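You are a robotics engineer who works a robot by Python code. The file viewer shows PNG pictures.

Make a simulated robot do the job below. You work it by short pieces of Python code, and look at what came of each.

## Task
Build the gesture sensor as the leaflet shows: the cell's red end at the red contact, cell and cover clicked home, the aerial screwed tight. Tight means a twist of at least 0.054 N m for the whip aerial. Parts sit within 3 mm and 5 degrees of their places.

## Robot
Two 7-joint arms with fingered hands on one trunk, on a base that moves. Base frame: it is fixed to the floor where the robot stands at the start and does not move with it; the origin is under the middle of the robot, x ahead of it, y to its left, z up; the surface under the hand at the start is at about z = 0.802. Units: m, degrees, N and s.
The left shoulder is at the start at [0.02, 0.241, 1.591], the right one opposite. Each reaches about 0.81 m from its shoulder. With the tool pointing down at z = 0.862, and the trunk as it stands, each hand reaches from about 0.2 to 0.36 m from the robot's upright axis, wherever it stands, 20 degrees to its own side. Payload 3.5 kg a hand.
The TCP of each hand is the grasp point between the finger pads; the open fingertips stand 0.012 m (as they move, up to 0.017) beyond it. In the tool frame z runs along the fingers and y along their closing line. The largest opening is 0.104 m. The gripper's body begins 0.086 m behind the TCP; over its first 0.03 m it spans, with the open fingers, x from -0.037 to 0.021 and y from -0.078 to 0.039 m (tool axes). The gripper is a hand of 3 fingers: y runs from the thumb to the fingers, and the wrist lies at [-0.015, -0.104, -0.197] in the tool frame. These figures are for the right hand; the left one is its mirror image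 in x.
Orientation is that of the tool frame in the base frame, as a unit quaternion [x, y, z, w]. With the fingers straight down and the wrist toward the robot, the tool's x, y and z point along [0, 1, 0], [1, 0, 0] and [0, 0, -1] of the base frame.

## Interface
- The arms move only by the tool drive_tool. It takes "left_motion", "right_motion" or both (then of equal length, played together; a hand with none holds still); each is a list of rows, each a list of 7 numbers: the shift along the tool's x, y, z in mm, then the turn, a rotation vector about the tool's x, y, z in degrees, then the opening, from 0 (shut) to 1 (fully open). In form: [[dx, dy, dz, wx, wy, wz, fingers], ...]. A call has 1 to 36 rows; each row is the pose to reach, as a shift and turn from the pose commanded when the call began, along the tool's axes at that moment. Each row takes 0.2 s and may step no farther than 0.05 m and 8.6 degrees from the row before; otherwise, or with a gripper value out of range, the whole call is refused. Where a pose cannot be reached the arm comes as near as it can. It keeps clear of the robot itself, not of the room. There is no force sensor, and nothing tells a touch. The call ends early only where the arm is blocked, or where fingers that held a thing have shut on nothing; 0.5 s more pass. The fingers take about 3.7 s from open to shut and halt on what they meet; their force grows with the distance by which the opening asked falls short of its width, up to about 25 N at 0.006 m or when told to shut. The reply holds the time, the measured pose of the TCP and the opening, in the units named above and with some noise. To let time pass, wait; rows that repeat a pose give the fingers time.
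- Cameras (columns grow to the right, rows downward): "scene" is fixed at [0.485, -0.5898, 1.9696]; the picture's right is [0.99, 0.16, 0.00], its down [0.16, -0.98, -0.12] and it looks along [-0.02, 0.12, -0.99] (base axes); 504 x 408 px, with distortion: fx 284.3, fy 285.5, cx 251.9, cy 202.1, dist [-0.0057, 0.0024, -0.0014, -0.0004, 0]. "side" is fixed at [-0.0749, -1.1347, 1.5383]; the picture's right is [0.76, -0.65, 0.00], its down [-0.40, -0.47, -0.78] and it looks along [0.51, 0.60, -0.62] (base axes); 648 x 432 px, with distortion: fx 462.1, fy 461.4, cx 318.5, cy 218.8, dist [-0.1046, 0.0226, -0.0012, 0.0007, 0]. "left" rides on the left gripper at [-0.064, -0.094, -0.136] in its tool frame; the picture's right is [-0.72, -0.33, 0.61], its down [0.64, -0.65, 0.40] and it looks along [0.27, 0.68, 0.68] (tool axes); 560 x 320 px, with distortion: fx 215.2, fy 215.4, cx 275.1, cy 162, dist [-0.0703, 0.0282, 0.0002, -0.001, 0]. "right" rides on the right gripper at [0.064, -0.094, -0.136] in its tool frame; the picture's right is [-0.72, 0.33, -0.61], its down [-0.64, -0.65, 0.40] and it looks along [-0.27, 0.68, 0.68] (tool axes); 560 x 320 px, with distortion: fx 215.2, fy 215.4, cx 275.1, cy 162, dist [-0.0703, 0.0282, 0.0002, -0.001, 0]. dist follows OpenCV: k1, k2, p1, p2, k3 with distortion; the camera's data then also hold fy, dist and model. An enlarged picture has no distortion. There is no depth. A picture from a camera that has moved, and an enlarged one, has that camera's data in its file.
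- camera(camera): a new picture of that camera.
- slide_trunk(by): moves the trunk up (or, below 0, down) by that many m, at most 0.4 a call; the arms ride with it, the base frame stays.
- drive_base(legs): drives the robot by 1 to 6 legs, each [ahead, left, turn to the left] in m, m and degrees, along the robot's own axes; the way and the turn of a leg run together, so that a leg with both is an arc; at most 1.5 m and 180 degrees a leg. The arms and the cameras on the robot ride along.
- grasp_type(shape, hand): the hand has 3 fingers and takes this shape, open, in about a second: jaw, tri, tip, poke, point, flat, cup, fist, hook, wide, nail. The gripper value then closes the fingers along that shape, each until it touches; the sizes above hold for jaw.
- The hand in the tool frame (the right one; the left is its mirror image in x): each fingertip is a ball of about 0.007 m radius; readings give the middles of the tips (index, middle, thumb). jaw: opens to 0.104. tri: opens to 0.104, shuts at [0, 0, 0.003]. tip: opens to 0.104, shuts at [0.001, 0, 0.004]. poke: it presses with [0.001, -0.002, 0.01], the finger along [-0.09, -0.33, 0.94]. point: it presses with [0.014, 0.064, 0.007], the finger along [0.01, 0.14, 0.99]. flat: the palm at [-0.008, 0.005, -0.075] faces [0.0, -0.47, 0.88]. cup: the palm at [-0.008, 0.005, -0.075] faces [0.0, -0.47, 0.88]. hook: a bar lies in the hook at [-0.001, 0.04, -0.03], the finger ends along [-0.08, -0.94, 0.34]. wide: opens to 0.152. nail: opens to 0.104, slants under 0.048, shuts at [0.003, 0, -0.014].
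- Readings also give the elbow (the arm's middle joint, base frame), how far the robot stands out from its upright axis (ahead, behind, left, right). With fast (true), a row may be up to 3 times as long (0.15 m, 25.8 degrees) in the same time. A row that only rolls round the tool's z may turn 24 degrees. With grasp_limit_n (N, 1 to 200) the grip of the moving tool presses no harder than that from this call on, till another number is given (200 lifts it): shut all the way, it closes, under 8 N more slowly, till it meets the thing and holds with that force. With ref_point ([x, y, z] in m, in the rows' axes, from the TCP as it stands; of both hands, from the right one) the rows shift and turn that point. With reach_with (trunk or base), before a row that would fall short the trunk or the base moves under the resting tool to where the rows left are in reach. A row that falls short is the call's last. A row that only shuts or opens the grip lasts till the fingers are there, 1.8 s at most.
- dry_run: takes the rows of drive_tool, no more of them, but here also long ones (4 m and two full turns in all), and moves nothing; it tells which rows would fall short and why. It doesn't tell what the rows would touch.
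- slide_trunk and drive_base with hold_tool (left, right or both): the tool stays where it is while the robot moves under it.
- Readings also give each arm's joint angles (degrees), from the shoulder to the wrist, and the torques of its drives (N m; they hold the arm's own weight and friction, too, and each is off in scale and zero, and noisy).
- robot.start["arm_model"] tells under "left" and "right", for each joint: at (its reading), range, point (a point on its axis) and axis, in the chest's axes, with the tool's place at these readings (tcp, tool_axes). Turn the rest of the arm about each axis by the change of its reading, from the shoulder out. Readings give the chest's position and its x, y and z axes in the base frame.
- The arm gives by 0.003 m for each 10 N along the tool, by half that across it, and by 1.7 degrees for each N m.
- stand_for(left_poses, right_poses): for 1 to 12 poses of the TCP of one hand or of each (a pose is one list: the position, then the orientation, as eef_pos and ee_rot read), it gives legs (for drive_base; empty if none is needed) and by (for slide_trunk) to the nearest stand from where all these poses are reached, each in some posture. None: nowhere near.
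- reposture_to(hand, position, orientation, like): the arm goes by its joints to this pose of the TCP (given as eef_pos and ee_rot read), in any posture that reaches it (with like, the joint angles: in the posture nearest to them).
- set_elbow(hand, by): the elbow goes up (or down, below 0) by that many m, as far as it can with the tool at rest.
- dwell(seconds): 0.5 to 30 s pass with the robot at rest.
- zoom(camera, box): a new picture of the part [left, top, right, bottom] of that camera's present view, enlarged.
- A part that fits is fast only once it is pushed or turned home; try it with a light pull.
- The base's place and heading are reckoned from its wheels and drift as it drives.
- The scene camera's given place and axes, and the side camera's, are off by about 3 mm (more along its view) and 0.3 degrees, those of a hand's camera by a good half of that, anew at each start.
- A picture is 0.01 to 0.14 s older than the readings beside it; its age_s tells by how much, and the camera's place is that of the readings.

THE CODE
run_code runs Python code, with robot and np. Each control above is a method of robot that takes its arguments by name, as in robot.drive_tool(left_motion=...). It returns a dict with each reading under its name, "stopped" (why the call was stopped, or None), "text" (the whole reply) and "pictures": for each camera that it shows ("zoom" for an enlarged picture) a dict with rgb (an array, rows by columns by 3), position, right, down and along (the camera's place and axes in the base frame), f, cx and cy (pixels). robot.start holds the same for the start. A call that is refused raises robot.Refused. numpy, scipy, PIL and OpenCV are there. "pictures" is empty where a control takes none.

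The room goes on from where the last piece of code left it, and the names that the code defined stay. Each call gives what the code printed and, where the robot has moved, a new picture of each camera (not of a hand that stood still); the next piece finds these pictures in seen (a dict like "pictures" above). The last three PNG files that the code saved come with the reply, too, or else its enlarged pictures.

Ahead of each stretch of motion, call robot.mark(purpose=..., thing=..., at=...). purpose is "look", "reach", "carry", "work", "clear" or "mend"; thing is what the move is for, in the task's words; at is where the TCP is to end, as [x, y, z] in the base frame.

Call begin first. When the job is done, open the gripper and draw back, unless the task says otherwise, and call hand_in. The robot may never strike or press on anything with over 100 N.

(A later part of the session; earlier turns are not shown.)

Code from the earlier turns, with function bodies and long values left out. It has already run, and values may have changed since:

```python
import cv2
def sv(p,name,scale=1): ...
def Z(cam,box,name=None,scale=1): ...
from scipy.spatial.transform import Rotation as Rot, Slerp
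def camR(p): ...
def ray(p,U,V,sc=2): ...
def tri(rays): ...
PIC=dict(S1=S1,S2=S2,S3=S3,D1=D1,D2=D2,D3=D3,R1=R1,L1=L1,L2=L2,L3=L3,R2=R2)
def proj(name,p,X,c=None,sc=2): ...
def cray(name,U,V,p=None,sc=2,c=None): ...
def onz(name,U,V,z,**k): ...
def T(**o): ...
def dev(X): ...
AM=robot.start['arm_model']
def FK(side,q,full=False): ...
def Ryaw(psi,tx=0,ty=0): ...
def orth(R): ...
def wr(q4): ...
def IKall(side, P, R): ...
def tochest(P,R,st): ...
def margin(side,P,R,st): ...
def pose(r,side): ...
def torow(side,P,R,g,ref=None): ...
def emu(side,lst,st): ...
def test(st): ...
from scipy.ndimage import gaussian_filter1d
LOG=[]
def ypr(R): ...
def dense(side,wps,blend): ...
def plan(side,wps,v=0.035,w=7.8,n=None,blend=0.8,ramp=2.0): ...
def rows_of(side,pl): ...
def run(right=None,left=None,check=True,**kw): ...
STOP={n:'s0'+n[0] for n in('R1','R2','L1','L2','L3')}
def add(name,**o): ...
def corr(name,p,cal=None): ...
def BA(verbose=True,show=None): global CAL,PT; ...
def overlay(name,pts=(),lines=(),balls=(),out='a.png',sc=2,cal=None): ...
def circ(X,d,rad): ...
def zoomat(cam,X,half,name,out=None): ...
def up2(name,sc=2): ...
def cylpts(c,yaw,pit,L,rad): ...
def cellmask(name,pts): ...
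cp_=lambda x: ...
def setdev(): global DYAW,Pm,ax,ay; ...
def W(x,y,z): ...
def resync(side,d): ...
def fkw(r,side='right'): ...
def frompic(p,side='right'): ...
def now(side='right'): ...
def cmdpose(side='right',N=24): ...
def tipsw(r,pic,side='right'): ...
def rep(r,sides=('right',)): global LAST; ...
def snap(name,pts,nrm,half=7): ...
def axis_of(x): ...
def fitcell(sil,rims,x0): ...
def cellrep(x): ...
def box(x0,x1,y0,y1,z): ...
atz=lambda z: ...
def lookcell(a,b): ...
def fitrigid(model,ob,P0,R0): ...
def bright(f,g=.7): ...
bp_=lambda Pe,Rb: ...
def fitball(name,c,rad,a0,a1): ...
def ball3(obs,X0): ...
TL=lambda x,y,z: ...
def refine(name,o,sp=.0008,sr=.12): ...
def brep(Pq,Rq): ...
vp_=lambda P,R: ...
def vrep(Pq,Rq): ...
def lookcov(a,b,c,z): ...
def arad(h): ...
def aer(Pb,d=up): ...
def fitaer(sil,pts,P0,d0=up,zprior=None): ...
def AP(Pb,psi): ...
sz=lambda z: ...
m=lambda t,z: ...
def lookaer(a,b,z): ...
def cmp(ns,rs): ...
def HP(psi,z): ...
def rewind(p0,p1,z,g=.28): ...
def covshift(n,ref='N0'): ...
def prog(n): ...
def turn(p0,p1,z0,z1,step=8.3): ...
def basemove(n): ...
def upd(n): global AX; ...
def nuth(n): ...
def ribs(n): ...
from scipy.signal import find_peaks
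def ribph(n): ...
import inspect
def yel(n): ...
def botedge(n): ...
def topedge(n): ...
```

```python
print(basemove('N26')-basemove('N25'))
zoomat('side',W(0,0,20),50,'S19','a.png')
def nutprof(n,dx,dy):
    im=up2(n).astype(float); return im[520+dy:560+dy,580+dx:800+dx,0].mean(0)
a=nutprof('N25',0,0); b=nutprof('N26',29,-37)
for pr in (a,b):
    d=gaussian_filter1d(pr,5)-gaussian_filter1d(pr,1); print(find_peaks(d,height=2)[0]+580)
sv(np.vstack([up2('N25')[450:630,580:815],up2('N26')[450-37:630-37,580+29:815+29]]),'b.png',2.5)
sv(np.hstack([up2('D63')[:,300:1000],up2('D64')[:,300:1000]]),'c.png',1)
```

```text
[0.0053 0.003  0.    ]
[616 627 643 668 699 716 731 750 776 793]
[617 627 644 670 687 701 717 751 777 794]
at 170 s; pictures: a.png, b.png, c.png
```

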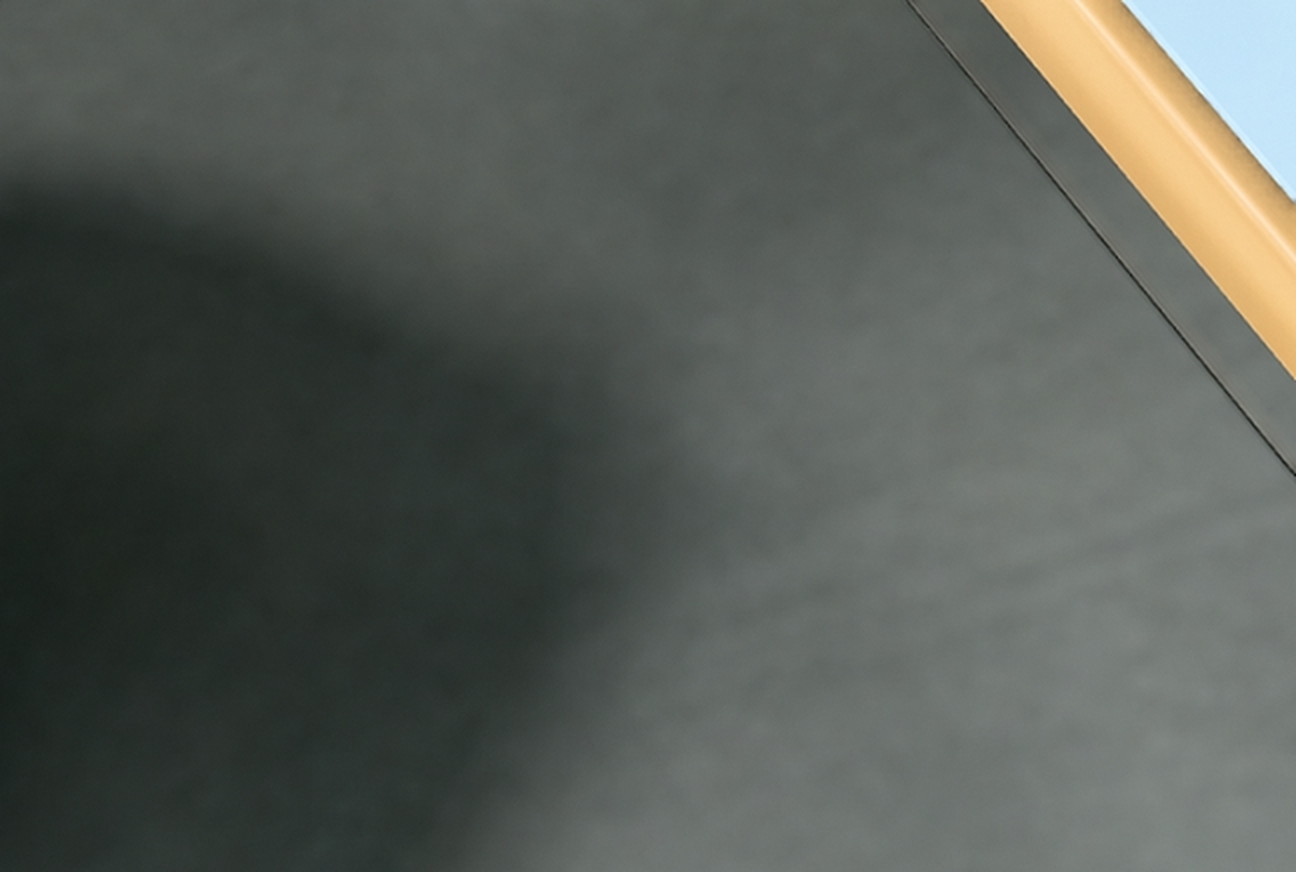

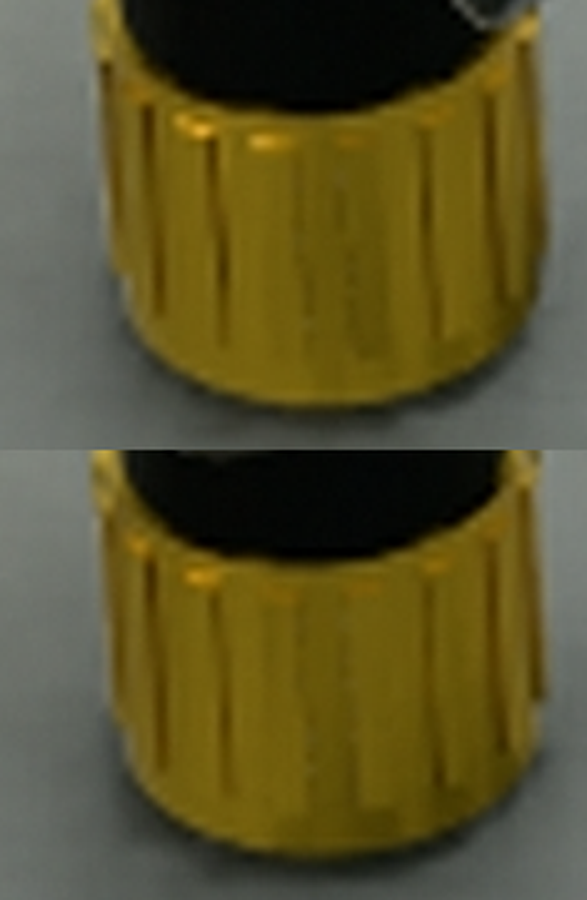

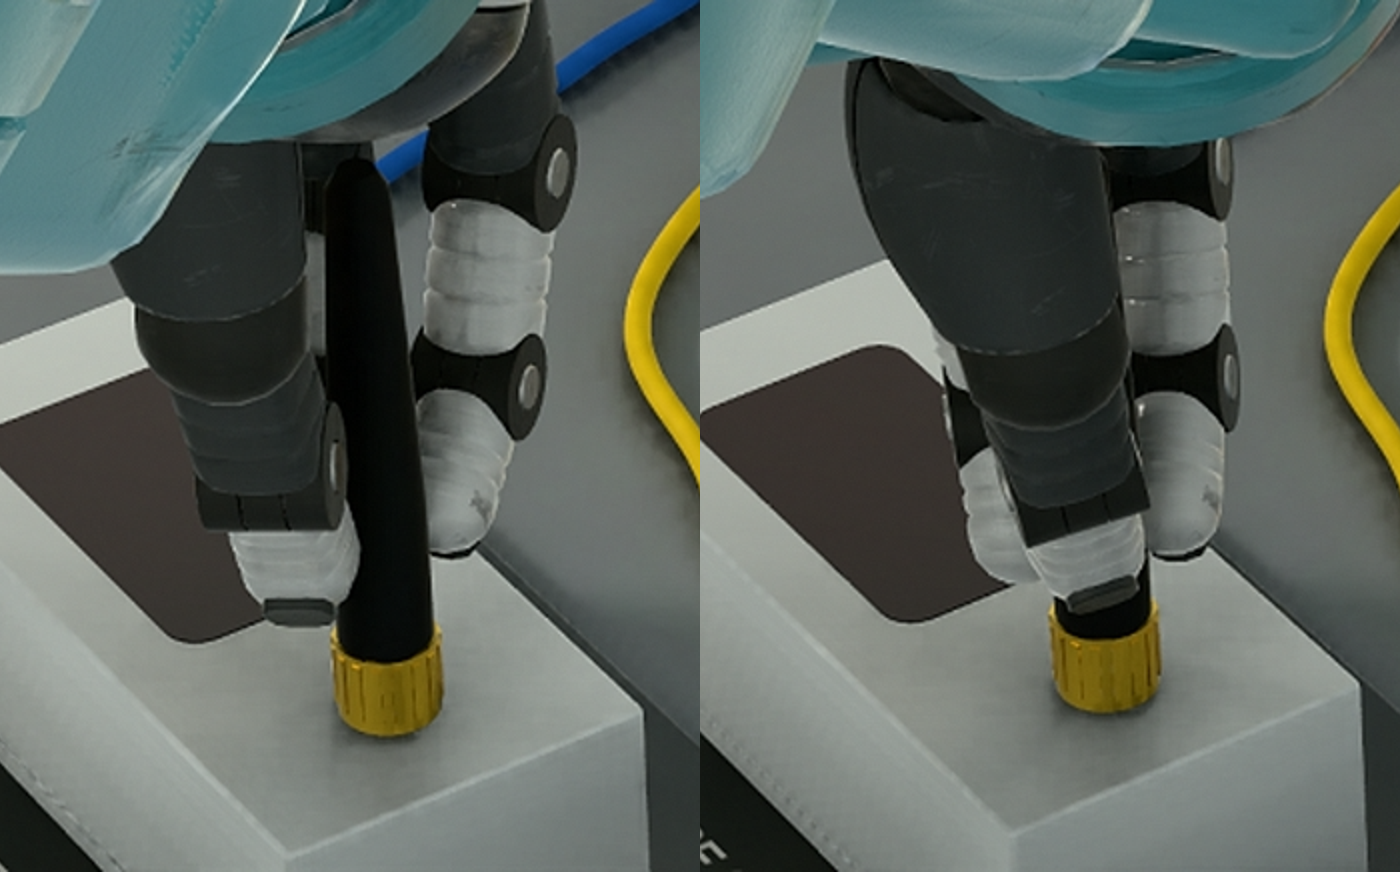

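```python
from scipy.optimize import least_squares
def regs(r,pt_tool):
    q=r['right_joint angles']; m_=AM['right']; C=np.array(r['chest axes']).T; g=C.T@np.array([0,0,-9.81])
    R=np.eye(3); t=np.zeros(3); J=[]; L=[]
    for i in range(7):
        a=np.array(m_['axis'][i]); a=a/np.linalg.norm(a); p=np.array(m_['point'][i])
        J.append((R@p+t,R@a)); Ri=Rot.from_rotvec(a*np.radians(q[i]-m_['at'][i])).as_matrix(); t=R@(p-Ri@p)+t; R=R@Ri; L.append((R.copy(),J[-1][0]))
    P=R@np.array(m_['tcp'])+t; Rt=R@np.array(m_['tool_axes']).T; P=P+Rt@pt_tool
    Y=np.zeros((7,28)); JW=np.zeros((7,6))
    for i,(p,a) in enumerate(J):
        for k in range(i,7):
            Rk,pk=L[k]; Y[i,4*k]=-a@np.cross(pk-p,g)
            for j in range(3): Y[i,4*k+1+j]=-a@np.cross(Rk[:,j],g)
        JW[i,:3]=np.cross(a,P-p)@Rt; JW[i,3:]=a@Rt
    return Y,JW
D=[]
for i,r_ in enumerate(LOG):
    pt=np.array([-.0023,.0012,.002]) if i>=32 else np.array([0,0,.003])
    if i==59: pt=np.array([-.0048,0,.002])
    if i==61: pt=np.array([-.004,.009,.002])
    Y,JW=regs(r_,pt); dq=np.array(r_['right_joint angles'])-np.array(LOG[i-1]['right_joint angles']) if i else np.zeros(7)
    D.append((Y,JW,np.array(r_['right_joint torques']),np.tanh(dq/3)))
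sig=np.array([.4,.4,.3,.2,.06,.06,.02]); wsig=np.array([8,8,10,.05,.05,.01])
def resid(x,i,ws=wsig):
    Y,JW,tq,sg=D[i]; return (tq-x[28:35])/(1+x[35:42])-Y@x[:28]-x[42:49]*sg
idx=[i for i in range(len(D)) if i not in (58,59,61)]
def fit(sig):
    Ls={i:np.linalg.inv(np.linalg.cholesky(np.diag(sig**2)+D[i][1]@np.diag((wsig if i>=32 else np.array([6,6,12,.15,.15,.05]))**2)@D[i][1].T)) for i in idx}
    pri=np.r_[np.tile([1.5,.15,.15,.15],7),[1,1,1,.5,.2,.2,.2],[.08]*7,[.5,.5,.5,.3,.1,.1,.1]]
    x0=np.r_[np.tile([.8,0,0,0],7),np.zeros(21)]
    return least_squares(lambda x: np.r_[np.concatenate([Ls[i]@resid(x,i) for i in idx])*np.prod(1+x[35:42])**(1/7),(x-x0)/pri],x0)
s=fit(sig); x=s.x; print(s.cost*2,len(idx)*7,x[28:35],x[35:42],x[42:])
for i in range(32,len(D)):
    JW=D[i][1]; ws=wsig.copy(); ws[5]=1; S=np.diag(ws**2); K=S@JW.T@np.linalg.inv(np.diag(sig**2)+JW@S@JW.T); w_=K@resid(x,i); sd=np.sqrt(np.diag(S-K@JW@S))
    print(i,ypr(pose(LOG[i],'right')[1])[0].round(0),w_[:3].round(1),'Mz',w_[5].round(3),'+-',sd[5].round(3))
zoomat('side',np.array([.43,-.37,.84]),60,'S19','a.png');
```

```text
199.40039773538663 413 [-0.4584 -0.081  -0.2031 -0.4077 -0.0698 -0.0134  0.024 ] [ 0.0739  0.0342  0.1631 -0.2643 -0.0533  0.1014 -0.1916] [ 0.0806  0.0815 -0.0012 -0.0282  0.018   0.0493  0.0217]
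32 20.0 [-0.2 -0.7 -1.2] Mz -0.006 +- 0.041
33 172.0 [ 0.7 -0.3 -0.8] Mz 0.002 +- 0.035
34 172.0 [ 0.7 -0.2 -1.8] Mz -0.005 +- 0.035
35 172.0 [ 0.6 -0.2 -0.2] Mz -0.048 +- 0.035
36 172.0 [-1.9  2.3  7.3] Mz 0.034 +- 0.035
37 82.0 [-1.6  3.   6.3] Mz 0.008 +- 0.037
38 -19.0 [1.6 0.7 4. ] Mz -0.023 +- 0.036
39 -92.0 [-4.3  1.8  5.2] Mz 0.081 +- 0.037
40 170.0 [ 1.1 -0.5 -1.4] Mz -0.039 +- 0.035
41 57.0 [-0.8 -0.3 -2.5] Mz 0.034 +- 0.04
42 -62.0 [-0.  -2.7 -0.6] Mz 0.022 +- 0.037
43 170.0 [-0.7 -0.5 -0.8] Mz -0.008 +- 0.035
44 69.0 [-1.1 -1.  -3.7] Mz 0.043 +- 0.039
45 -62.0 [-4.4  0.4 -1. ] Mz 0.025 +- 0.037
46 170.0 [ 0.1 -2.9 -2.4] Mz 0.032 +- 0.035
47 69.0 [-1.4 -3.5 -2.6] Mz 0.024 +- 0.039
48 -55.0 [ 3.7 -3.3  0.3] Mz -0.021 +- 0.037
49 170.0 [-0.5 -3.5 -1.8] Mz 0.0 +- 0.035
50 69.0 [-1.2 -3.7 -2.8] Mz -0.014 +- 0.039
51 13.0 [-0.8 -0.7 -1.9] Mz -0.015 +- 0.037
52 -55.0 [-1.2 -2.5 -0.8] Mz 0.034 +- 0.037
53 170.0 [ 0.1 -0.3 -1.6] Mz -0.016 +- 0.035
54 69.0 [-0.5  0.4  1.1] Mz -0.015 +- 0.039
55 13.0 [ 1.9  1.5 -0.4] Mz -0.01 +- 0.037
56 -48.0 [ 0.7 -0.3 -1.1] Mz -0.075 +- 0.037
57 170.0 [ 0.5  0.5 -0.3] Mz -0.017 +- 0.035
58 69.0 [-2.6 -0.5 -1.9] Mz -0.018 +- 0.04
59 35.0 [-6.6 -2.2 -3.4] Mz 0.106 +- 0.04
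60 90.0 [-1.6  1.4 -1. ] Mz 0.028 +- 0.037
61 56.0 [-2.4  6.6 -0.3] Mz -0.094 +- 0.042
at 170 s; pictures: a.png
```

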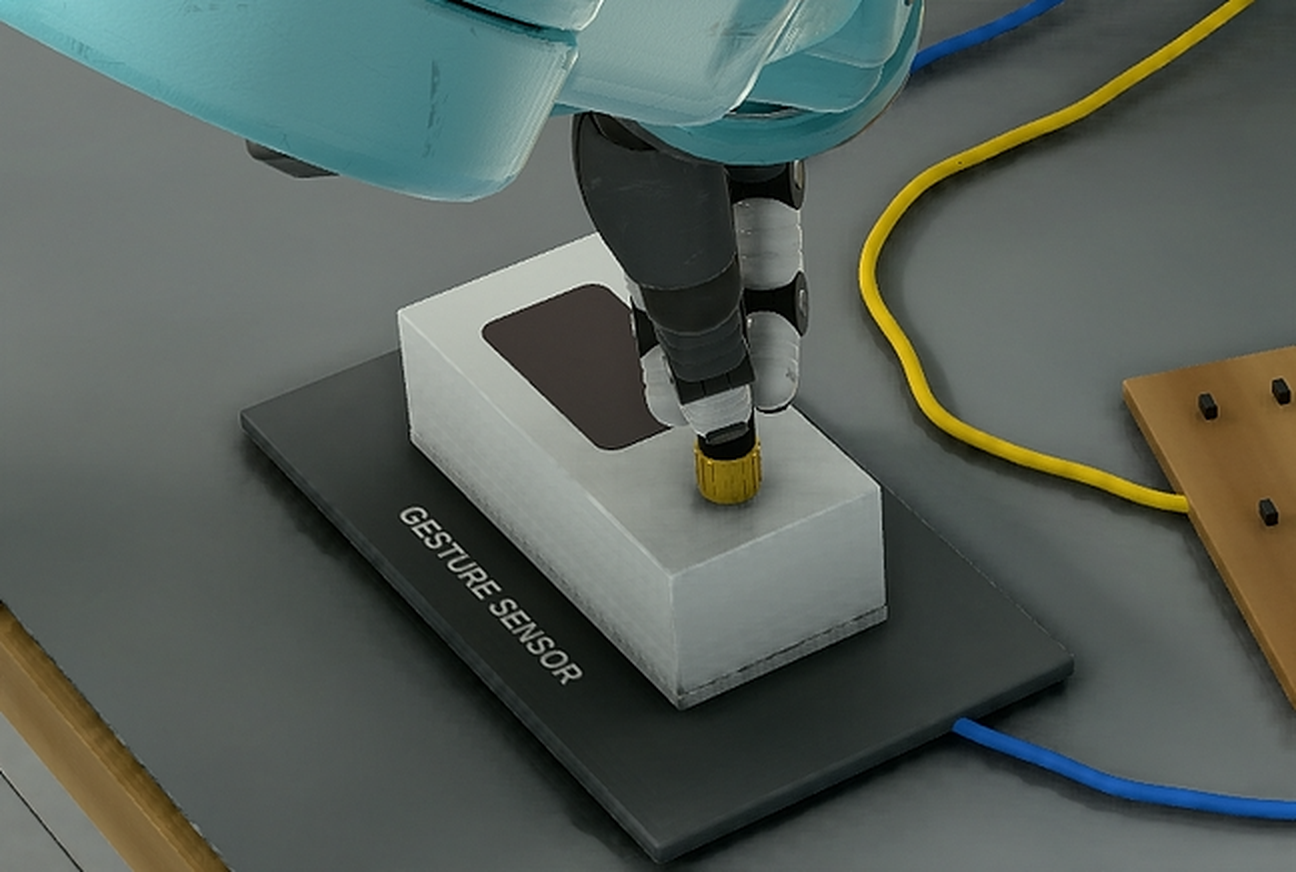

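```python
rs=[n for n in PIC if n.startswith('R') and n[1:].isdigit() and n in STOP and int(STOP[n][1:])>=33]
print([(n,STOP[n],round(PIC[n]['f']),PIC[n]['rgb'].shape) for n in rs])
ims=[]
for n in rs[-20:]:
    im=up2(n)[60:500,340:780].copy(); cv2.putText(im,n+' '+str(int(STOP[n][1:])-1),(5,25),0,.8,(255,255,0),2); ims.append(im)
g_=np.vstack([np.hstack(ims[i:i+5]) for i in range(0,20,5)])
sv((255*(g_/255.)**.7).astype(np.uint8),'a.png',.8)
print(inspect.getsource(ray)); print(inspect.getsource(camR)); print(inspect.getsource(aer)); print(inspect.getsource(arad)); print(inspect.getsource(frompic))
```

```text
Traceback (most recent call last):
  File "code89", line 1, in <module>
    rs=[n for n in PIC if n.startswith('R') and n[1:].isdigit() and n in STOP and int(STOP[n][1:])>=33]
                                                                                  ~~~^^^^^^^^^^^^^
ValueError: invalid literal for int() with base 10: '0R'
at 170 s; pictures: none, as the robot has not moved
```

```python
rs=[n for n in PIC if n.startswith('R') and n[1:].isdigit() and n in STOP and STOP[n][1:].isdigit() and int(STOP[n][1:])>=33]
print([(n,STOP[n],round(PIC[n]['f']),PIC[n]['rgb'].shape) for n in rs])
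ims=[]
for n in rs[-20:]:
    im=up2(n)[60:500,340:780].copy(); cv2.putText(im,n+' '+str(int(STOP[n][1:])-1),(5,25),0,.8,(255,255,0),2); ims.append(im)
g_=np.vstack([np.hstack(ims[i:i+5]) for i in range(0,20,5)])
sv((255*(g_/255.)**.7).astype(np.uint8),'a.png',.8)
```

```text
[('R33', 'r33', 730, (318, 560, 3)), ('R34', 'r34', 730, (318, 560, 3)), ('R35', 'r35', 730, (318, 560, 3)), ('R36', 'r36', 730, (318, 560, 3)), ('R37', 'r37', 730, (318, 560, 3)), ('R38', 'r38', 730, (318, 560, 3)), ('R39', 'r39', 730, (318, 560, 3)), ('R40', 'r40', 730, (318, 560, 3)), ('R41', 'r41', 730, (318, 560, 3)), ('R42', 'r42', 730, (318, 560, 3)), ('R43', 'r43', 730, (318, 560, 3)), ('R44', 'r44', 730, (318, 560, 3)), ('R45', 'r45', 730, (318, 560, 3)), ('R46', 'r46', 730, (318, 560, 3)), ('R47', 'r47', 730, (318, 560, 3)), ('R48', 'r48', 730, (318, 560, 3)), ('R49', 'r49', 730, (318, 560, 3)), ('R50', 'r50', 730, (318, 560, 3)), ('R51', 'r51', 730, (318, 560, 3)), ('R52', 'r52', 730, (318, 560, 3)), ('R53', 'r53', 730, (318, 560, 3)), ('R54', 'r54', 730, (318, 560, 3)), ('R55', 'r55', 730, (318, 560, 3)), ('R56', 'r56', 730, (318, 560, 3)), ('R57', 'r57', 730, (318, 560, 3)), ('R58', 'r58', 730, (318, 560, 3)), ('R59', 'r59', 730, (318, 560, 3)), ('R60', 'r60', 730, (318, 560, 3)), ('R61', 'r61', 730, (318, 560, 3)), ('R62', 'r62', 730, (318, 560, 3))]
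at 170 s; pictures: a.png
```

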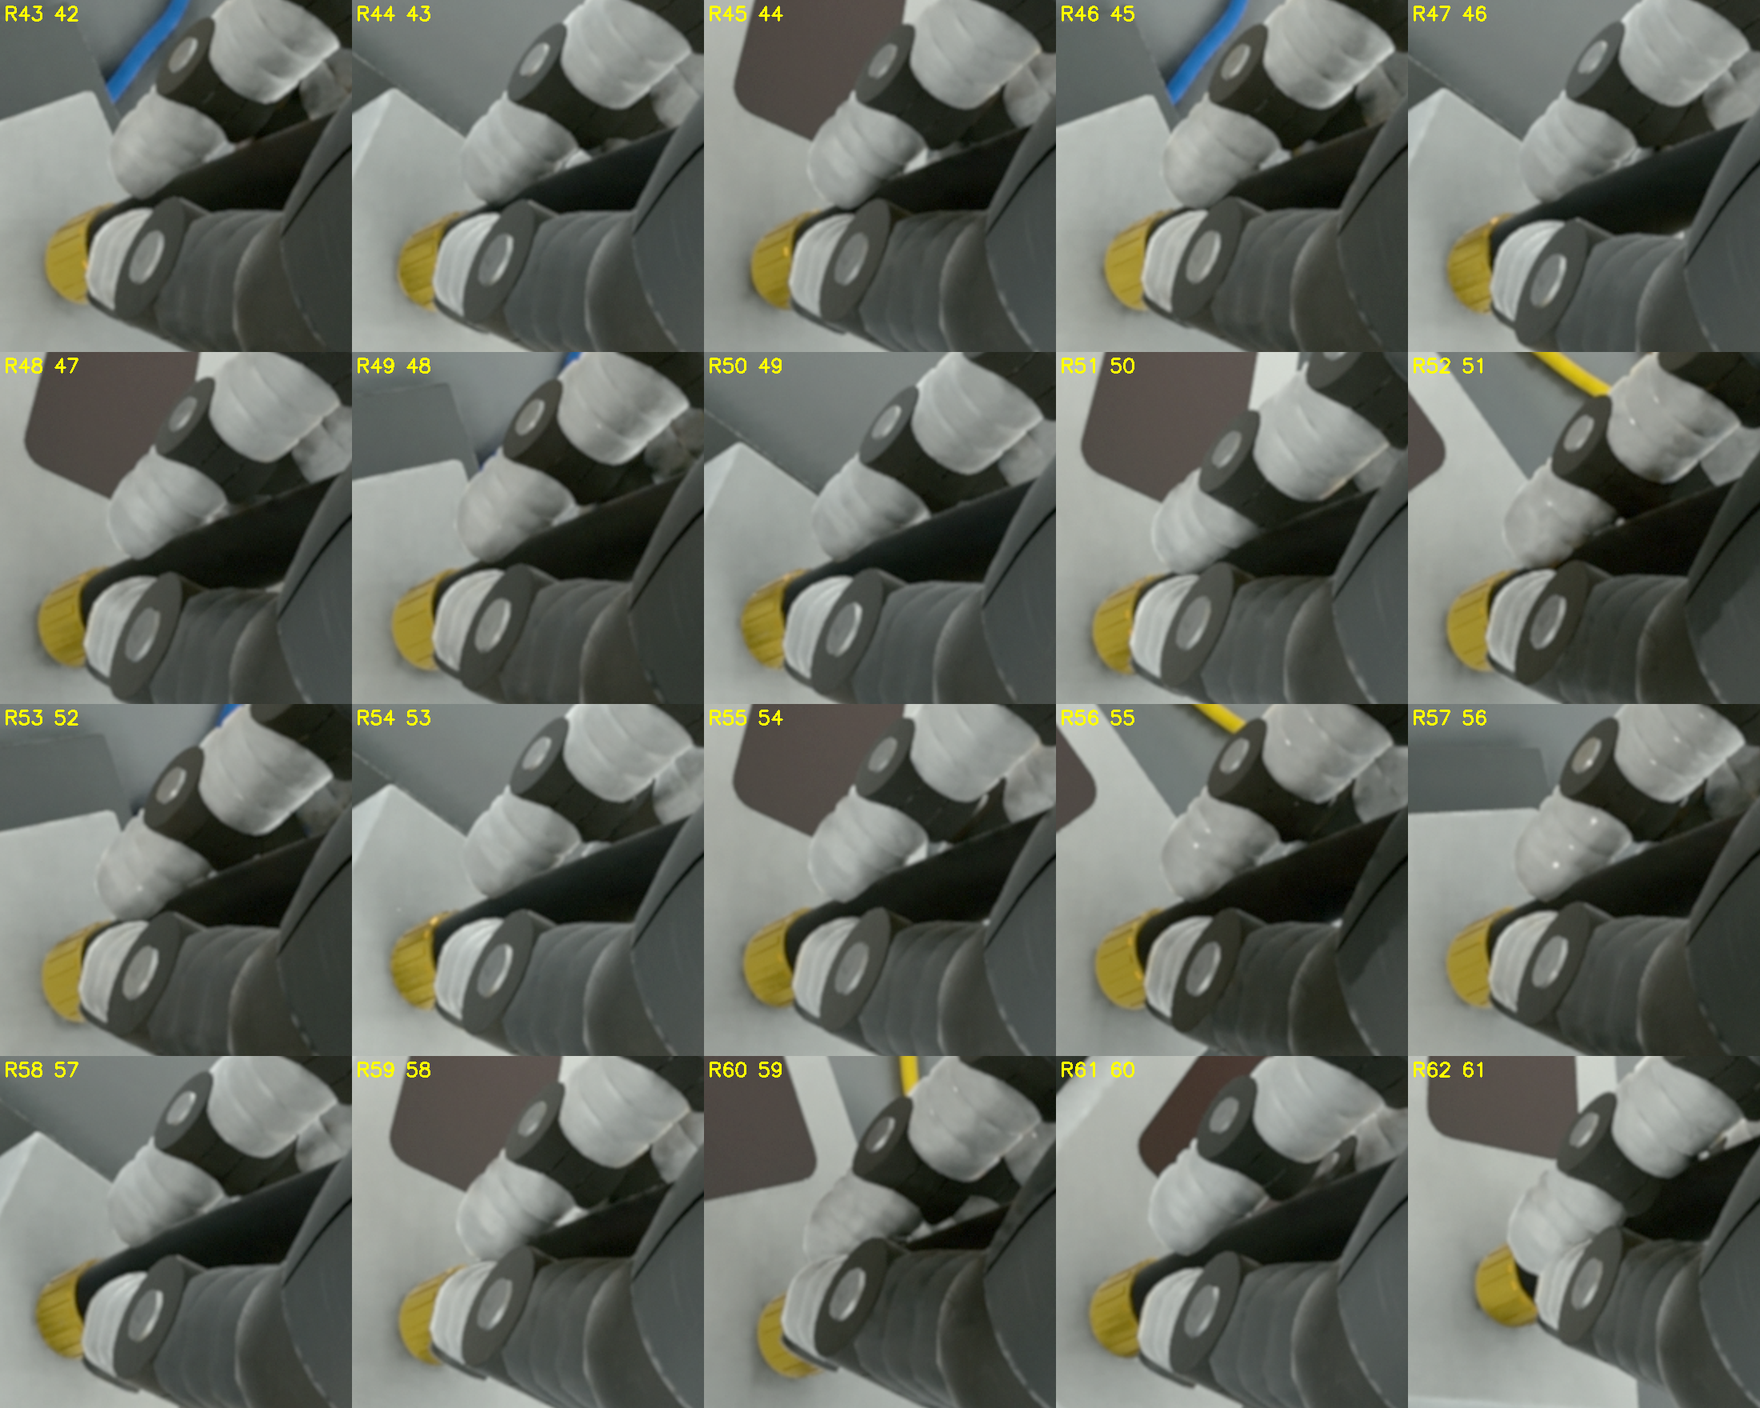

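```python
def toolpt(n,U,V,z):
    p=PIC[n]; o,d=ray(p,U,V); P,R=frompic(p); o=(o-P)@R; d=d@R; return (o+d*(z-o[2])/d[2])*1000
def blob(n,box):
    g=up2(n).astype(np.float32).mean(2); t=up2('R55').astype(np.float32).mean(2)[box[1]:box[3],box[0]:box[2]]
    res=cv2.matchTemplate(g[box[1]-60:box[3]+60,box[0]-60:box[2]+60],t,cv2.TM_CCOEFF_NORMED); _,q,_,l=cv2.minMaxLoc(res)
    return (box[0]+box[2])/2+l[0]-60,(box[1]+box[3])/2+l[1]-60,q
def nutfit(n):
    # fit the nut's bottom circle to the yellow outline
    p=PIC[n]; im=up2(n).astype(float); Ym=((im[...,0]-im[...,2])/(im.sum(2)+30)>.2); Ym[:,520:]=0; Ym[:280]=0; Ym[500:]=0; Ym[:,:350]=0
    P,R=frompic(p); i=int(STOP[n][1:])-1; zb=np.interp(i,[36,58],[.8532,.8492]); rows=np.where(Ym.sum(1)>4)[0]; pts=[(np.argmax(Ym[v]),v) for v in rows]
    vm=pts[int(np.argmin([a for a,b in pts]))][1]; pts=[a for a in pts if vm-12<a[1]<vm+50]
    q=np.array([toolpt(n,u,v,P[2]-zb)[:2] for u,v in pts]); return least_squares(lambda c: np.linalg.norm(q-c,axis=1)-6.9,[-4,3],loss='soft_l1',f_scale=.2).x
for n in rs:
    i=int(STOP[n][1:])-1
    if i<36 or i==40: continue
    a=blob(n,(498,350,550,430)); b=blob(n,(538,92,590,156))
    JW=D[i][1]; ws=wsig.copy(); ws[5]=1; S=np.diag(ws**2); K=S@JW.T@np.linalg.inv(np.diag(sig**2)+JW@S@JW.T); w_=K@resid(x,i)
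    print(n,i,'thumb',toolpt(n,a[0],a[1],-.013)[:2].round(1),round(a[2],2),'index',toolpt(n,b[0],b[1],-.013)[:2].round(1),round(b[2],2),'rod',nutfit(n).round(1),'F',w_[:3].round(1),'Mz',w_[5].round(3),(np.array(LOG[i]['right_fingertips'])[:,:2]*1000).round(1).tolist())
```

```text
R37 36 thumb [  6.7 -18.6] 0.95 index [14.6 12.2] 0.82 rod [-3.8 -0.8] F [-1.9  2.3  7.3] Mz 0.034 [[6.1, 7.3], [-11.8, 9.2], [0.1, -9.4]]
R38 37 thumb [  6.4 -19. ] 0.98 index [14.6 11.8] 0.97 rod [-3.6 -0.9] F [-1.6  3.   6.3] Mz 0.008 [[6.1, 7.3], [-11.8, 9.2], [-2.1, -8.9]]
R39 38 thumb [  5.9 -18.4] 0.94 index [15.1 10. ] 0.73 rod [-4.7 -0.6] F [1.6 0.7 4. ] Mz -0.023 [[5.6, 6.1], [-12.0, 9.9], [-2.1, -8.9]]
R40 39 thumb [  7.6 -17.4] 0.96 index [14.8  8.6] 0.67 rod [-4.3 -0. ] F [-4.3  1.8  5.2] Mz 0.081 [[6.6, 3.5], [-9.9, 11.1], [1.5, -8.2]]
R42 41 thumb [  7.3 -19.6] 0.97 index [18.7 15.4] 0.61 rod [-2.6 -0.1] F [-0.8 -0.3 -2.5] Mz 0.034 [[5.6, 7.4], [-10.8, 8.5], [-0.7, -11.5]]
R43 42 thumb [  7.2 -18.7] 0.97 index [14.9 11.5] 0.93 rod [-3.5  0.6] F [-0.  -2.7 -0.6] Mz 0.022 [[5.4, 7.6], [-11.0, 9.0], [0.3, -9.3]]
R44 43 thumb [  7.4 -19.1] 0.95 index [14.6 10.8] 0.86 rod [-4.2 -0.7] F [-0.7 -0.5 -0.8] Mz -0.008 [[6.2, 6.9], [-11.0, 9.0], [0.3, -9.3]]
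R45 44 thumb [  7. -19.] 0.99 index [15.1  9.9] 1.0 rod [-4.5  0.2] F [-1.1 -1.  -3.7] Mz 0.043 [[6.2, 5.7], [-11.9, 9.3], [0.3, -9.3]]
R46 45 thumb [  7.1 -18.5] 0.97 index [14.9 10.1] 0.87 rod [-4.2 -0.1] F [-4.4  0.4 -1. ] Mz 0.025 [[5.9, 5.7], [-11.4, 8.0], [0.3, -9.3]]
R47 46 thumb [  6.7 -21.6] 0.93 index [14.5 11.2] 0.85 rod [-3.  -1.7] F [ 0.1 -2.9 -2.4] Mz 0.032 [[5.0, 6.5], [-11.2, 7.2], [-0.4, -12.0]]
R48 47 thumb [  6.3 -22.1] 0.99 index [14.5 10.3] 0.97 rod [-3.1 -1.8] F [-1.4 -3.5 -2.6] Mz 0.024 [[6.0, 5.8], [-9.7, 7.4], [-0.4, -12.0]]
R49 48 thumb [  7.1 -20.8] 0.94 index [14.8  9.3] 0.76 rod [-3.9 -1.8] F [ 3.7 -3.3  0.3] Mz -0.021 [[6.6, 5.7], [-10.6, 7.2], [0.7, -11.7]]
R50 49 thumb [  6.9 -21.5] 0.93 index [14.   9.2] 0.85 rod [-4. -1.] F [-0.5 -3.5 -1.8] Mz 0.0 [[4.7, 5.9], [-11.2, 5.4], [0.6, -12.0]]
R51 50 thumb [  7.6 -21.2] 0.99 index [13.8  3.9] 0.99 rod [-4.  -2.6] F [-1.2 -3.7 -2.8] Mz -0.014 [[5.8, 2.8], [-11.4, 6.5], [1.2, -11.6]]
R52 51 thumb [  7.4 -20.8] 0.93 index [14.7  6.2] 0.87 rod [-3.7 -2.3] F [-0.8 -0.7 -1.9] Mz -0.015 [[6.8, 4.0], [-10.9, 7.9], [0.7, -11.9]]
R53 52 thumb [  7.4 -20.5] 0.94 index [14.6  6.2] 0.81 rod [-4.3 -1.2] F [-1.2 -2.5 -0.8] Mz 0.034 [[6.8, 4.0], [-12.3, 6.7], [0.7, -11.9]]
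R54 53 thumb [  7.2 -19.9] 0.94 index [15.  12.4] 0.86 rod [-3.   0.4] F [ 0.1 -0.3 -1.6] Mz -0.016 [[6.2, 7.6], [-11.2, 8.9], [0.4, -11.0]]
R55 54 thumb [  6.6 -19.5] 1.0 index [15.8 11.4] 1.0 rod [-2.9  0.5] F [-0.5  0.4  1.1] Mz -0.015 [[7.5, 7.2], [-11.0, 8.2], [-0.1, -10.0]]
R56 55 thumb [  6.7 -19.7] 0.96 index [15.6 11.3] 0.92 rod [-2.8 -0.1] F [ 1.9  1.5 -0.4] Mz -0.01 [[7.5, 7.2], [-10.7, 8.1], [-0.1, -10.0]]
R57 56 thumb [  7.8 -19.2] 0.95 index [15.6 11.3] 0.79 rod [-2.4  0. ] F [ 0.7 -0.3 -1.1] Mz -0.075 [[7.5, 7.2], [-10.7, 8.1], [0.8, -9.7]]
R58 57 thumb [  7.2 -18.9] 0.95 index [15.3 11.6] 0.88 rod [-2.2  0.4] F [ 0.5  0.5 -0.3] Mz -0.017 [[6.5, 9.3], [-11.5, 8.4], [-0.8, -10.8]]
R59 58 thumb [  8.2 -18. ] 0.99 index [14.8  9.8] 0.99 rod [-4.2 -0.1] F [-2.6 -0.5 -1.9] Mz -0.018 [[6.5, 6.0], [-11.4, 8.9], [1.9, -9.3]]
R60 59 thumb [  8.7 -16.8] 0.94 index [14.   7.3] 0.69 rod [-6.5 -0.9] F [-6.6 -2.2 -3.4] Mz 0.106 [[6.1, 1.8], [-12.2, 9.9], [1.9, -9.3]]
R61 60 thumb [  7.4 -18.5] 0.97 index [16.6  8.8] 0.96 rod [-2.   0.5] F [-1.6  1.4 -1. ] Mz 0.028 [[7.9, 5.8], [-11.9, 6.3], [0.3, -10.9]]
R62 61 thumb [  4.5 -12.1] 0.92 index [14.4  7.5] 0.85 rod [-4.7  8.3] F [-2.4  6.6 -0.3] Mz -0.094 [[4.8, 4.9], [-15.1, 9.9], [-2.7, -2.6]]
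at 170 s; pictures: none, as the robot has not moved
```

```python
def simgrip(pr,P,ta,turn_deg,r=6.3,sep=1.0,nst=2500,rec=False):
    # vectorised over parameter samples; mm, N; hand frame
    M=len(pr['mu']); x0=np.array([6.,-11.,0.])*sep; dirn=np.array([-1.,-1,1]); k=np.c_[pr['kf'],pr['kf'],pr['kt']]
    Pi=np.c_[pr['sh'],pr['sh'],np.ones(M)]*P*pr['ps'][:,None]; mu=pr['mu'][:,None]; kp=pr['kp'][:,None]; L=r+7
    c=np.tile(np.array(ta,float),(M,1)); anchor=c.copy()
    f=np.zeros((M,3,2)); f[:,:,0]=x0; f[:,:,1]=c[:,1:2]-dirn*np.sqrt(np.maximum(L**2-(x0-c[:,:1])**2,1)); y0=f[:,:,1].copy()
    s=np.zeros((M,3)); th=0; T=[]; ang0=np.arctan2(f[...,1]-c[:,1:2],f[...,0]-c[:,:1]); kt=12.; h=.02; out={}
    n0=900; n1=int(turn_deg*50)
    for it in range(n0+n1+100):
        ramp=min(1,it/500); dth=-np.radians(turn_deg)/n1 if n0<=it<n0+n1 else 0
        d=f-c[:,None]; dist=np.linalg.norm(d,axis=2); n=d/dist[...,None]; t=np.stack([-n[...,1],n[...,0]],2); ang=np.arctan2(d[...,1],d[...,0])
        pen=np.maximum(L-dist,0); N=kp*pen**2
        s+=((ang-ang0+np.pi)%(2*np.pi)-np.pi)*dist-(r-pen/2)*dth; ang0=ang
        s=np.clip(s,-mu*N/kt,mu*N/kt); ft=kt*s          # friction on the rod along +t
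        Fr=-N[...,None]*n+ft[...,None]*t
        Ff=-Fr; Ff[...,0]-=k*(f[...,0]-x0)
        adv=(f[...,1]-y0)*dirn; lim=np.array([2.5,2.5,-2.5]); over=np.maximum((f[...,1]-lim)*dirn,0)
        Ff[...,1]+=dirn*(Pi*ramp-pr['ky'][:,None]*(adv-2*ramp)-5*over)
        e=f[:,0]-f[:,2]; de=np.linalg.norm(e,axis=1); Fc=(pr['kp']*.4*np.maximum(14-de,0)**2/de)[:,None]*e; Ff[:,0]+=Fc; Ff[:,2]-=Fc
        Fa=pr['ka'][:,None]*(c-anchor); nf=np.linalg.norm(Fa,axis=1,keepdims=True); sc=np.minimum(1,7.2/np.maximum(nf,1e-6)); anchor=c-(c-anchor)*sc; Fa*=sc
        f=f+h*Ff; c=c+h*.6*(Fr.sum(1)-Fa); T.append((ft*(r-pen/2)).sum(1)/1000)
        if it==n0-1: out['f0']=f.copy(); out['c0']=c.copy()
    out.update(f=f,c=c,T=np.array(T)[n0:],F=Fa,slide=anchor-np.array(ta)); return out
rng=np.random.default_rng(0); M=4000; lu=lambda a,b: np.exp(rng.uniform(np.log(a),np.log(b),M))
pr=dict(mu=lu(.2,1.5),kf=lu(.7,8),kt=lu(.7,10),sh=rng.uniform(.42,.65,M),ps=lu(.45,1.2),kp=lu(1.5,8),ky=lu(.02,2),ka=lu(1.5,4))
import time; t0=time.time()
A=simgrip(pr,13,(-2.6,.6),48); B=simgrip(pr,20,(-1.7,.6),34); print(time.time()-t0)
def chi(o,f0,c0,f1,c1): return (((o['f0']-f0)**2).sum((1,2))+((o['c0']-c0)**2).sum(1))/1.**2+(((o['f']-f1)**2).sum((1,2))+((o['c']-c1)**2).sum(1))/1.5**2
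cA=chi(A,np.array([[6.7,8],[-11.3,8.5],[0,-10.5]]),[-2.5,.4],np.array([[6.1,2.5],[-12.2,9.9],[1.9,-9]]),[-6.3,-.7])
cB=chi(B,np.array([[7.9,5.8],[-11.9,6.3],[.3,-10.6]]),[-2,.5],np.array([[5.5,4.9],[-15.1,9.9],[-2.7,-2.6]]),[-4.7,8.3])
for nm,cc in(('A',cA),('B',cB),('both',cA+cB)):
    print(nm)
    for j in np.argsort(np.nan_to_num(cc,nan=1e9))[:10]: print(round(cA[j],1),round(cB[j],1),{k:round(float(v[j]),2) for k,v in pr.items()},'TA',A['T'][:,j].max().round(3),'TB',B['T'][:,j].max().round(3),A['c'][j].round(1),B['c'][j].round(1))
```

```text
15.41491961479187
A
3.4 147.0 {'mu': 0.26, 'kf': 7.0, 'kt': 0.98, 'sh': 0.52, 'ps': 0.61, 'kp': 3.26, 'ky': 0.07, 'ka': 2.13} TA 0.013 TB 0.036 [-5.2  0.6] [-1.2  2.1]
3.5 131.4 {'mu': 0.32, 'kf': 7.13, 'kt': 1.09, 'sh': 0.57, 'ps': 0.54, 'kp': 1.95, 'ky': 0.05, 'ka': 2.5} TA 0.015 TB 0.031 [-4.7  0.6] [-1.2  0.9]
3.8 128.6 {'mu': 0.29, 'kf': 6.29, 'kt': 1.68, 'sh': 0.51, 'ps': 0.59, 'kp': 1.84, 'ky': 0.17, 'ka': 2.35} TA 0.014 TB 0.034 [-4.6  0.8] [-1.1  2. ]
4.1 136.9 {'mu': 0.39, 'kf': 6.38, 'kt': 1.01, 'sh': 0.59, 'ps': 0.63, 'kp': 2.56, 'ky': 0.13, 'ka': 1.98} TA 0.023 TB 0.03 [-4.8  0.3] [-1.2  1. ]
4.1 130.1 {'mu': 0.34, 'kf': 7.39, 'kt': 1.13, 'sh': 0.49, 'ps': 0.52, 'kp': 1.54, 'ky': 0.08, 'ka': 1.87} TA 0.016 TB 0.034 [-4.8  0.8] [-1.2  1.7]
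4.6 121.0 {'mu': 0.25, 'kf': 6.01, 'kt': 0.79, 'sh': 0.6, 'ps': 0.51, 'kp': 2.46, 'ky': 0.41, 'ka': 2.48} TA 0.015 TB 0.028 [-4.7  0.3] [-1.3  1.1]
4.7 165.1 {'mu': 0.23, 'kf': 6.95, 'kt': 1.35, 'sh': 0.5, 'ps': 0.84, 'kp': 5.76, 'ky': 0.24, 'ka': 2.56} TA 0.016 TB 0.035 [-5.3  0.9] [-1.2  3.3]
4.9 131.6 {'mu': 0.27, 'kf': 5.59, 'kt': 1.77, 'sh': 0.59, 'ps': 0.53, 'kp': 3.1, 'ky': 0.23, 'ka': 1.8} TA 0.014 TB 0.041 [-5.2  0.9] [-1.   1.5]
4.9 105.0 {'mu': 0.2, 'kf': 7.64, 'kt': 4.03, 'sh': 0.64, 'ps': 0.58, 'kp': 1.53, 'ky': 0.76, 'ka': 1.54} TA 0.015 TB 0.023 [-4.9  0.7] [-1.7  1.9]
4.9 127.7 {'mu': 0.27, 'kf': 7.73, 'kt': 3.46, 'sh': 0.58, 'ps': 0.54, 'kp': 1.76, 'ky': 0.1, 'ka': 2.82} TA 0.011 TB 0.035 [-4.4  0.4] [-1.4  1. ]
B
18.5 58.1 {'mu': 0.2, 'kf': 3.54, 'kt': 8.23, 'sh': 0.56, 'ps': 1.01, 'kp': 3.22, 'ky': 1.97, 'ka': 3.63} TA 0.029 TB 0.016 [-3.2  1.6] [-2.5  8.3]
25.8 62.0 {'mu': 0.2, 'kf': 1.45, 'kt': 3.25, 'sh': 0.43, 'ps': 0.64, 'kp': 1.72, 'ky': 1.58, 'ka': 2.63} TA 0.014 TB 0.018 [-2.9  1.8] [-2.   3.1]
15.2 62.7 {'mu': 0.26, 'kf': 3.89, 'kt': 1.15, 'sh': 0.47, 'ps': 1.05, 'kp': 1.8, 'ky': 1.89, 'ka': 3.46} TA 0.027 TB 0.014 [-3.8  1. ] [-1.6  3.7]
21.5 62.7 {'mu': 0.23, 'kf': 2.48, 'kt': 8.26, 'sh': 0.45, 'ps': 0.71, 'kp': 2.34, 'ky': 1.84, 'ka': 2.68} TA 0.021 TB 0.026 [-3.   1.5] [-2.1  2.6]
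30.6 63.4 {'mu': 0.24, 'kf': 1.77, 'kt': 4.45, 'sh': 0.42, 'ps': 0.83, 'kp': 1.75, 'ky': 1.99, 'ka': 1.53} TA 0.019 TB 0.019 [-2.9  2.5] [-2.1  4.8]
45.7 64.1 {'mu': 0.63, 'kf': 0.92, 'kt': 0.96, 'sh': 0.42, 'ps': 0.74, 'kp': 1.81, 'ky': 1.95, 'ka': 2.11} TA 0.034 TB 0.017 [-1.8  2.7] [-1.3  3.4]
32.0 64.6 {'mu': 0.24, 'kf': 1.47, 'kt': 3.16, 'sh': 0.45, 'ps': 0.82, 'kp': 5.59, 'ky': 1.84, 'ka': 3.22} TA 0.025 TB 0.015 [-2.8  2.2] [-1.9  5.1]
28.7 64.9 {'mu': 0.22, 'kf': 1.6, 'kt': 5.3, 'sh': 0.45, 'ps': 0.59, 'kp': 6.36, 'ky': 1.87, 'ka': 1.62} TA 0.02 TB 0.023 [-2.9  2. ] [-2.1  3.6]
32.5 65.1 {'mu': 0.32, 'kf': 0.79, 'kt': 2.44, 'sh': 0.43, 'ps': 0.56, 'kp': 1.58, 'ky': 1.97, 'ka': 1.86} TA 0.015 TB 0.019 [-2.5  2.1] [-1.6  3.2]
27.5 65.5 {'mu': 0.29, 'kf': 1.81, 'kt': 0.82, 'sh': 0.52, 'ps': 0.55, 'kp': 2.65, 'ky': 1.86, 'ka': 2.87} TA 0.023 TB 0.024 [-2.6  1.5] [-1.6  2.3]
both
18.5 58.1 {'mu': 0.2, 'kf': 3.54, 'kt': 8.23, 'sh': 0.56, 'ps': 1.01, 'kp': 3.22, 'ky': 1.97, 'ka': 3.63} TA 0.029 TB 0.016 [-3.2  1.6] [-2.5  8.3]
15.2 62.7 {'mu': 0.26, 'kf': 3.89, 'kt': 1.15, 'sh': 0.47, 'ps': 1.05, 'kp': 1.8, 'ky': 1.89, 'ka': 3.46} TA 0.027 TB 0.014 [-3.8  1. ] [-1.6  3.7]
12.0 67.2 {'mu': 0.26, 'kf': 4.64, 'kt': 6.91, 'sh': 0.62, 'ps': 0.85, 'kp': 2.64, 'ky': 1.91, 'ka': 2.06} TA 0.033 TB 0.029 [-3.7  1.2] [-2.   2.2]
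12.3 67.6 {'mu': 0.25, 'kf': 4.63, 'kt': 2.66, 'sh': 0.46, 'ps': 0.75, 'kp': 1.69, 'ky': 1.3, 'ka': 2.05} TA 0.024 TB 0.026 [-3.9  1.4] [-2.   2.3]
7.7 73.0 {'mu': 0.27, 'kf': 6.64, 'kt': 1.82, 'sh': 0.52, 'ps': 0.96, 'kp': 3.6, 'ky': 1.88, 'ka': 1.98} TA 0.035 TB 0.041 [-4.6  0.8] [-1.6  2. ]
8.4 72.9 {'mu': 0.26, 'kf': 6.1, 'kt': 9.1, 'sh': 0.56, 'ps': 0.64, 'kp': 2.14, 'ky': 1.19, 'ka': 1.57} TA 0.025 TB 0.028 [-4.4  1. ] [-2.5  1.2]
10.5 71.7 {'mu': 0.26, 'kf': 6.5, 'kt': 9.28, 'sh': 0.61, 'ps': 0.85, 'kp': 1.95, 'ky': 1.63, 'ka': 3.34} TA 0.033 TB 0.033 [-3.7  1.1] [-2.1  1.5]
13.6 68.7 {'mu': 0.21, 'kf': 4.12, 'kt': 1.3, 'sh': 0.48, 'ps': 0.67, 'kp': 2.87, 'ky': 1.52, 'ka': 1.89} TA 0.02 TB 0.028 [-3.9  0.9] [-1.9  2.2]
13.0 69.5 {'mu': 0.21, 'kf': 3.63, 'kt': 9.08, 'sh': 0.48, 'ps': 0.54, 'kp': 1.84, 'ky': 0.95, 'ka': 1.81} TA 0.017 TB 0.02 [-3.8  1.2] [-2.4  1.8]
17.7 66.1 {'mu': 0.22, 'kf': 2.64, 'kt': 1.37, 'sh': 0.49, 'ps': 0.47, 'kp': 1.79, 'ky': 1.29, 'ka': 1.64} TA 0.015 TB 0.021 [-3.3  1.2] [-2.3  2.1]
at 170 s; pictures: none, as the robot has not moved
```

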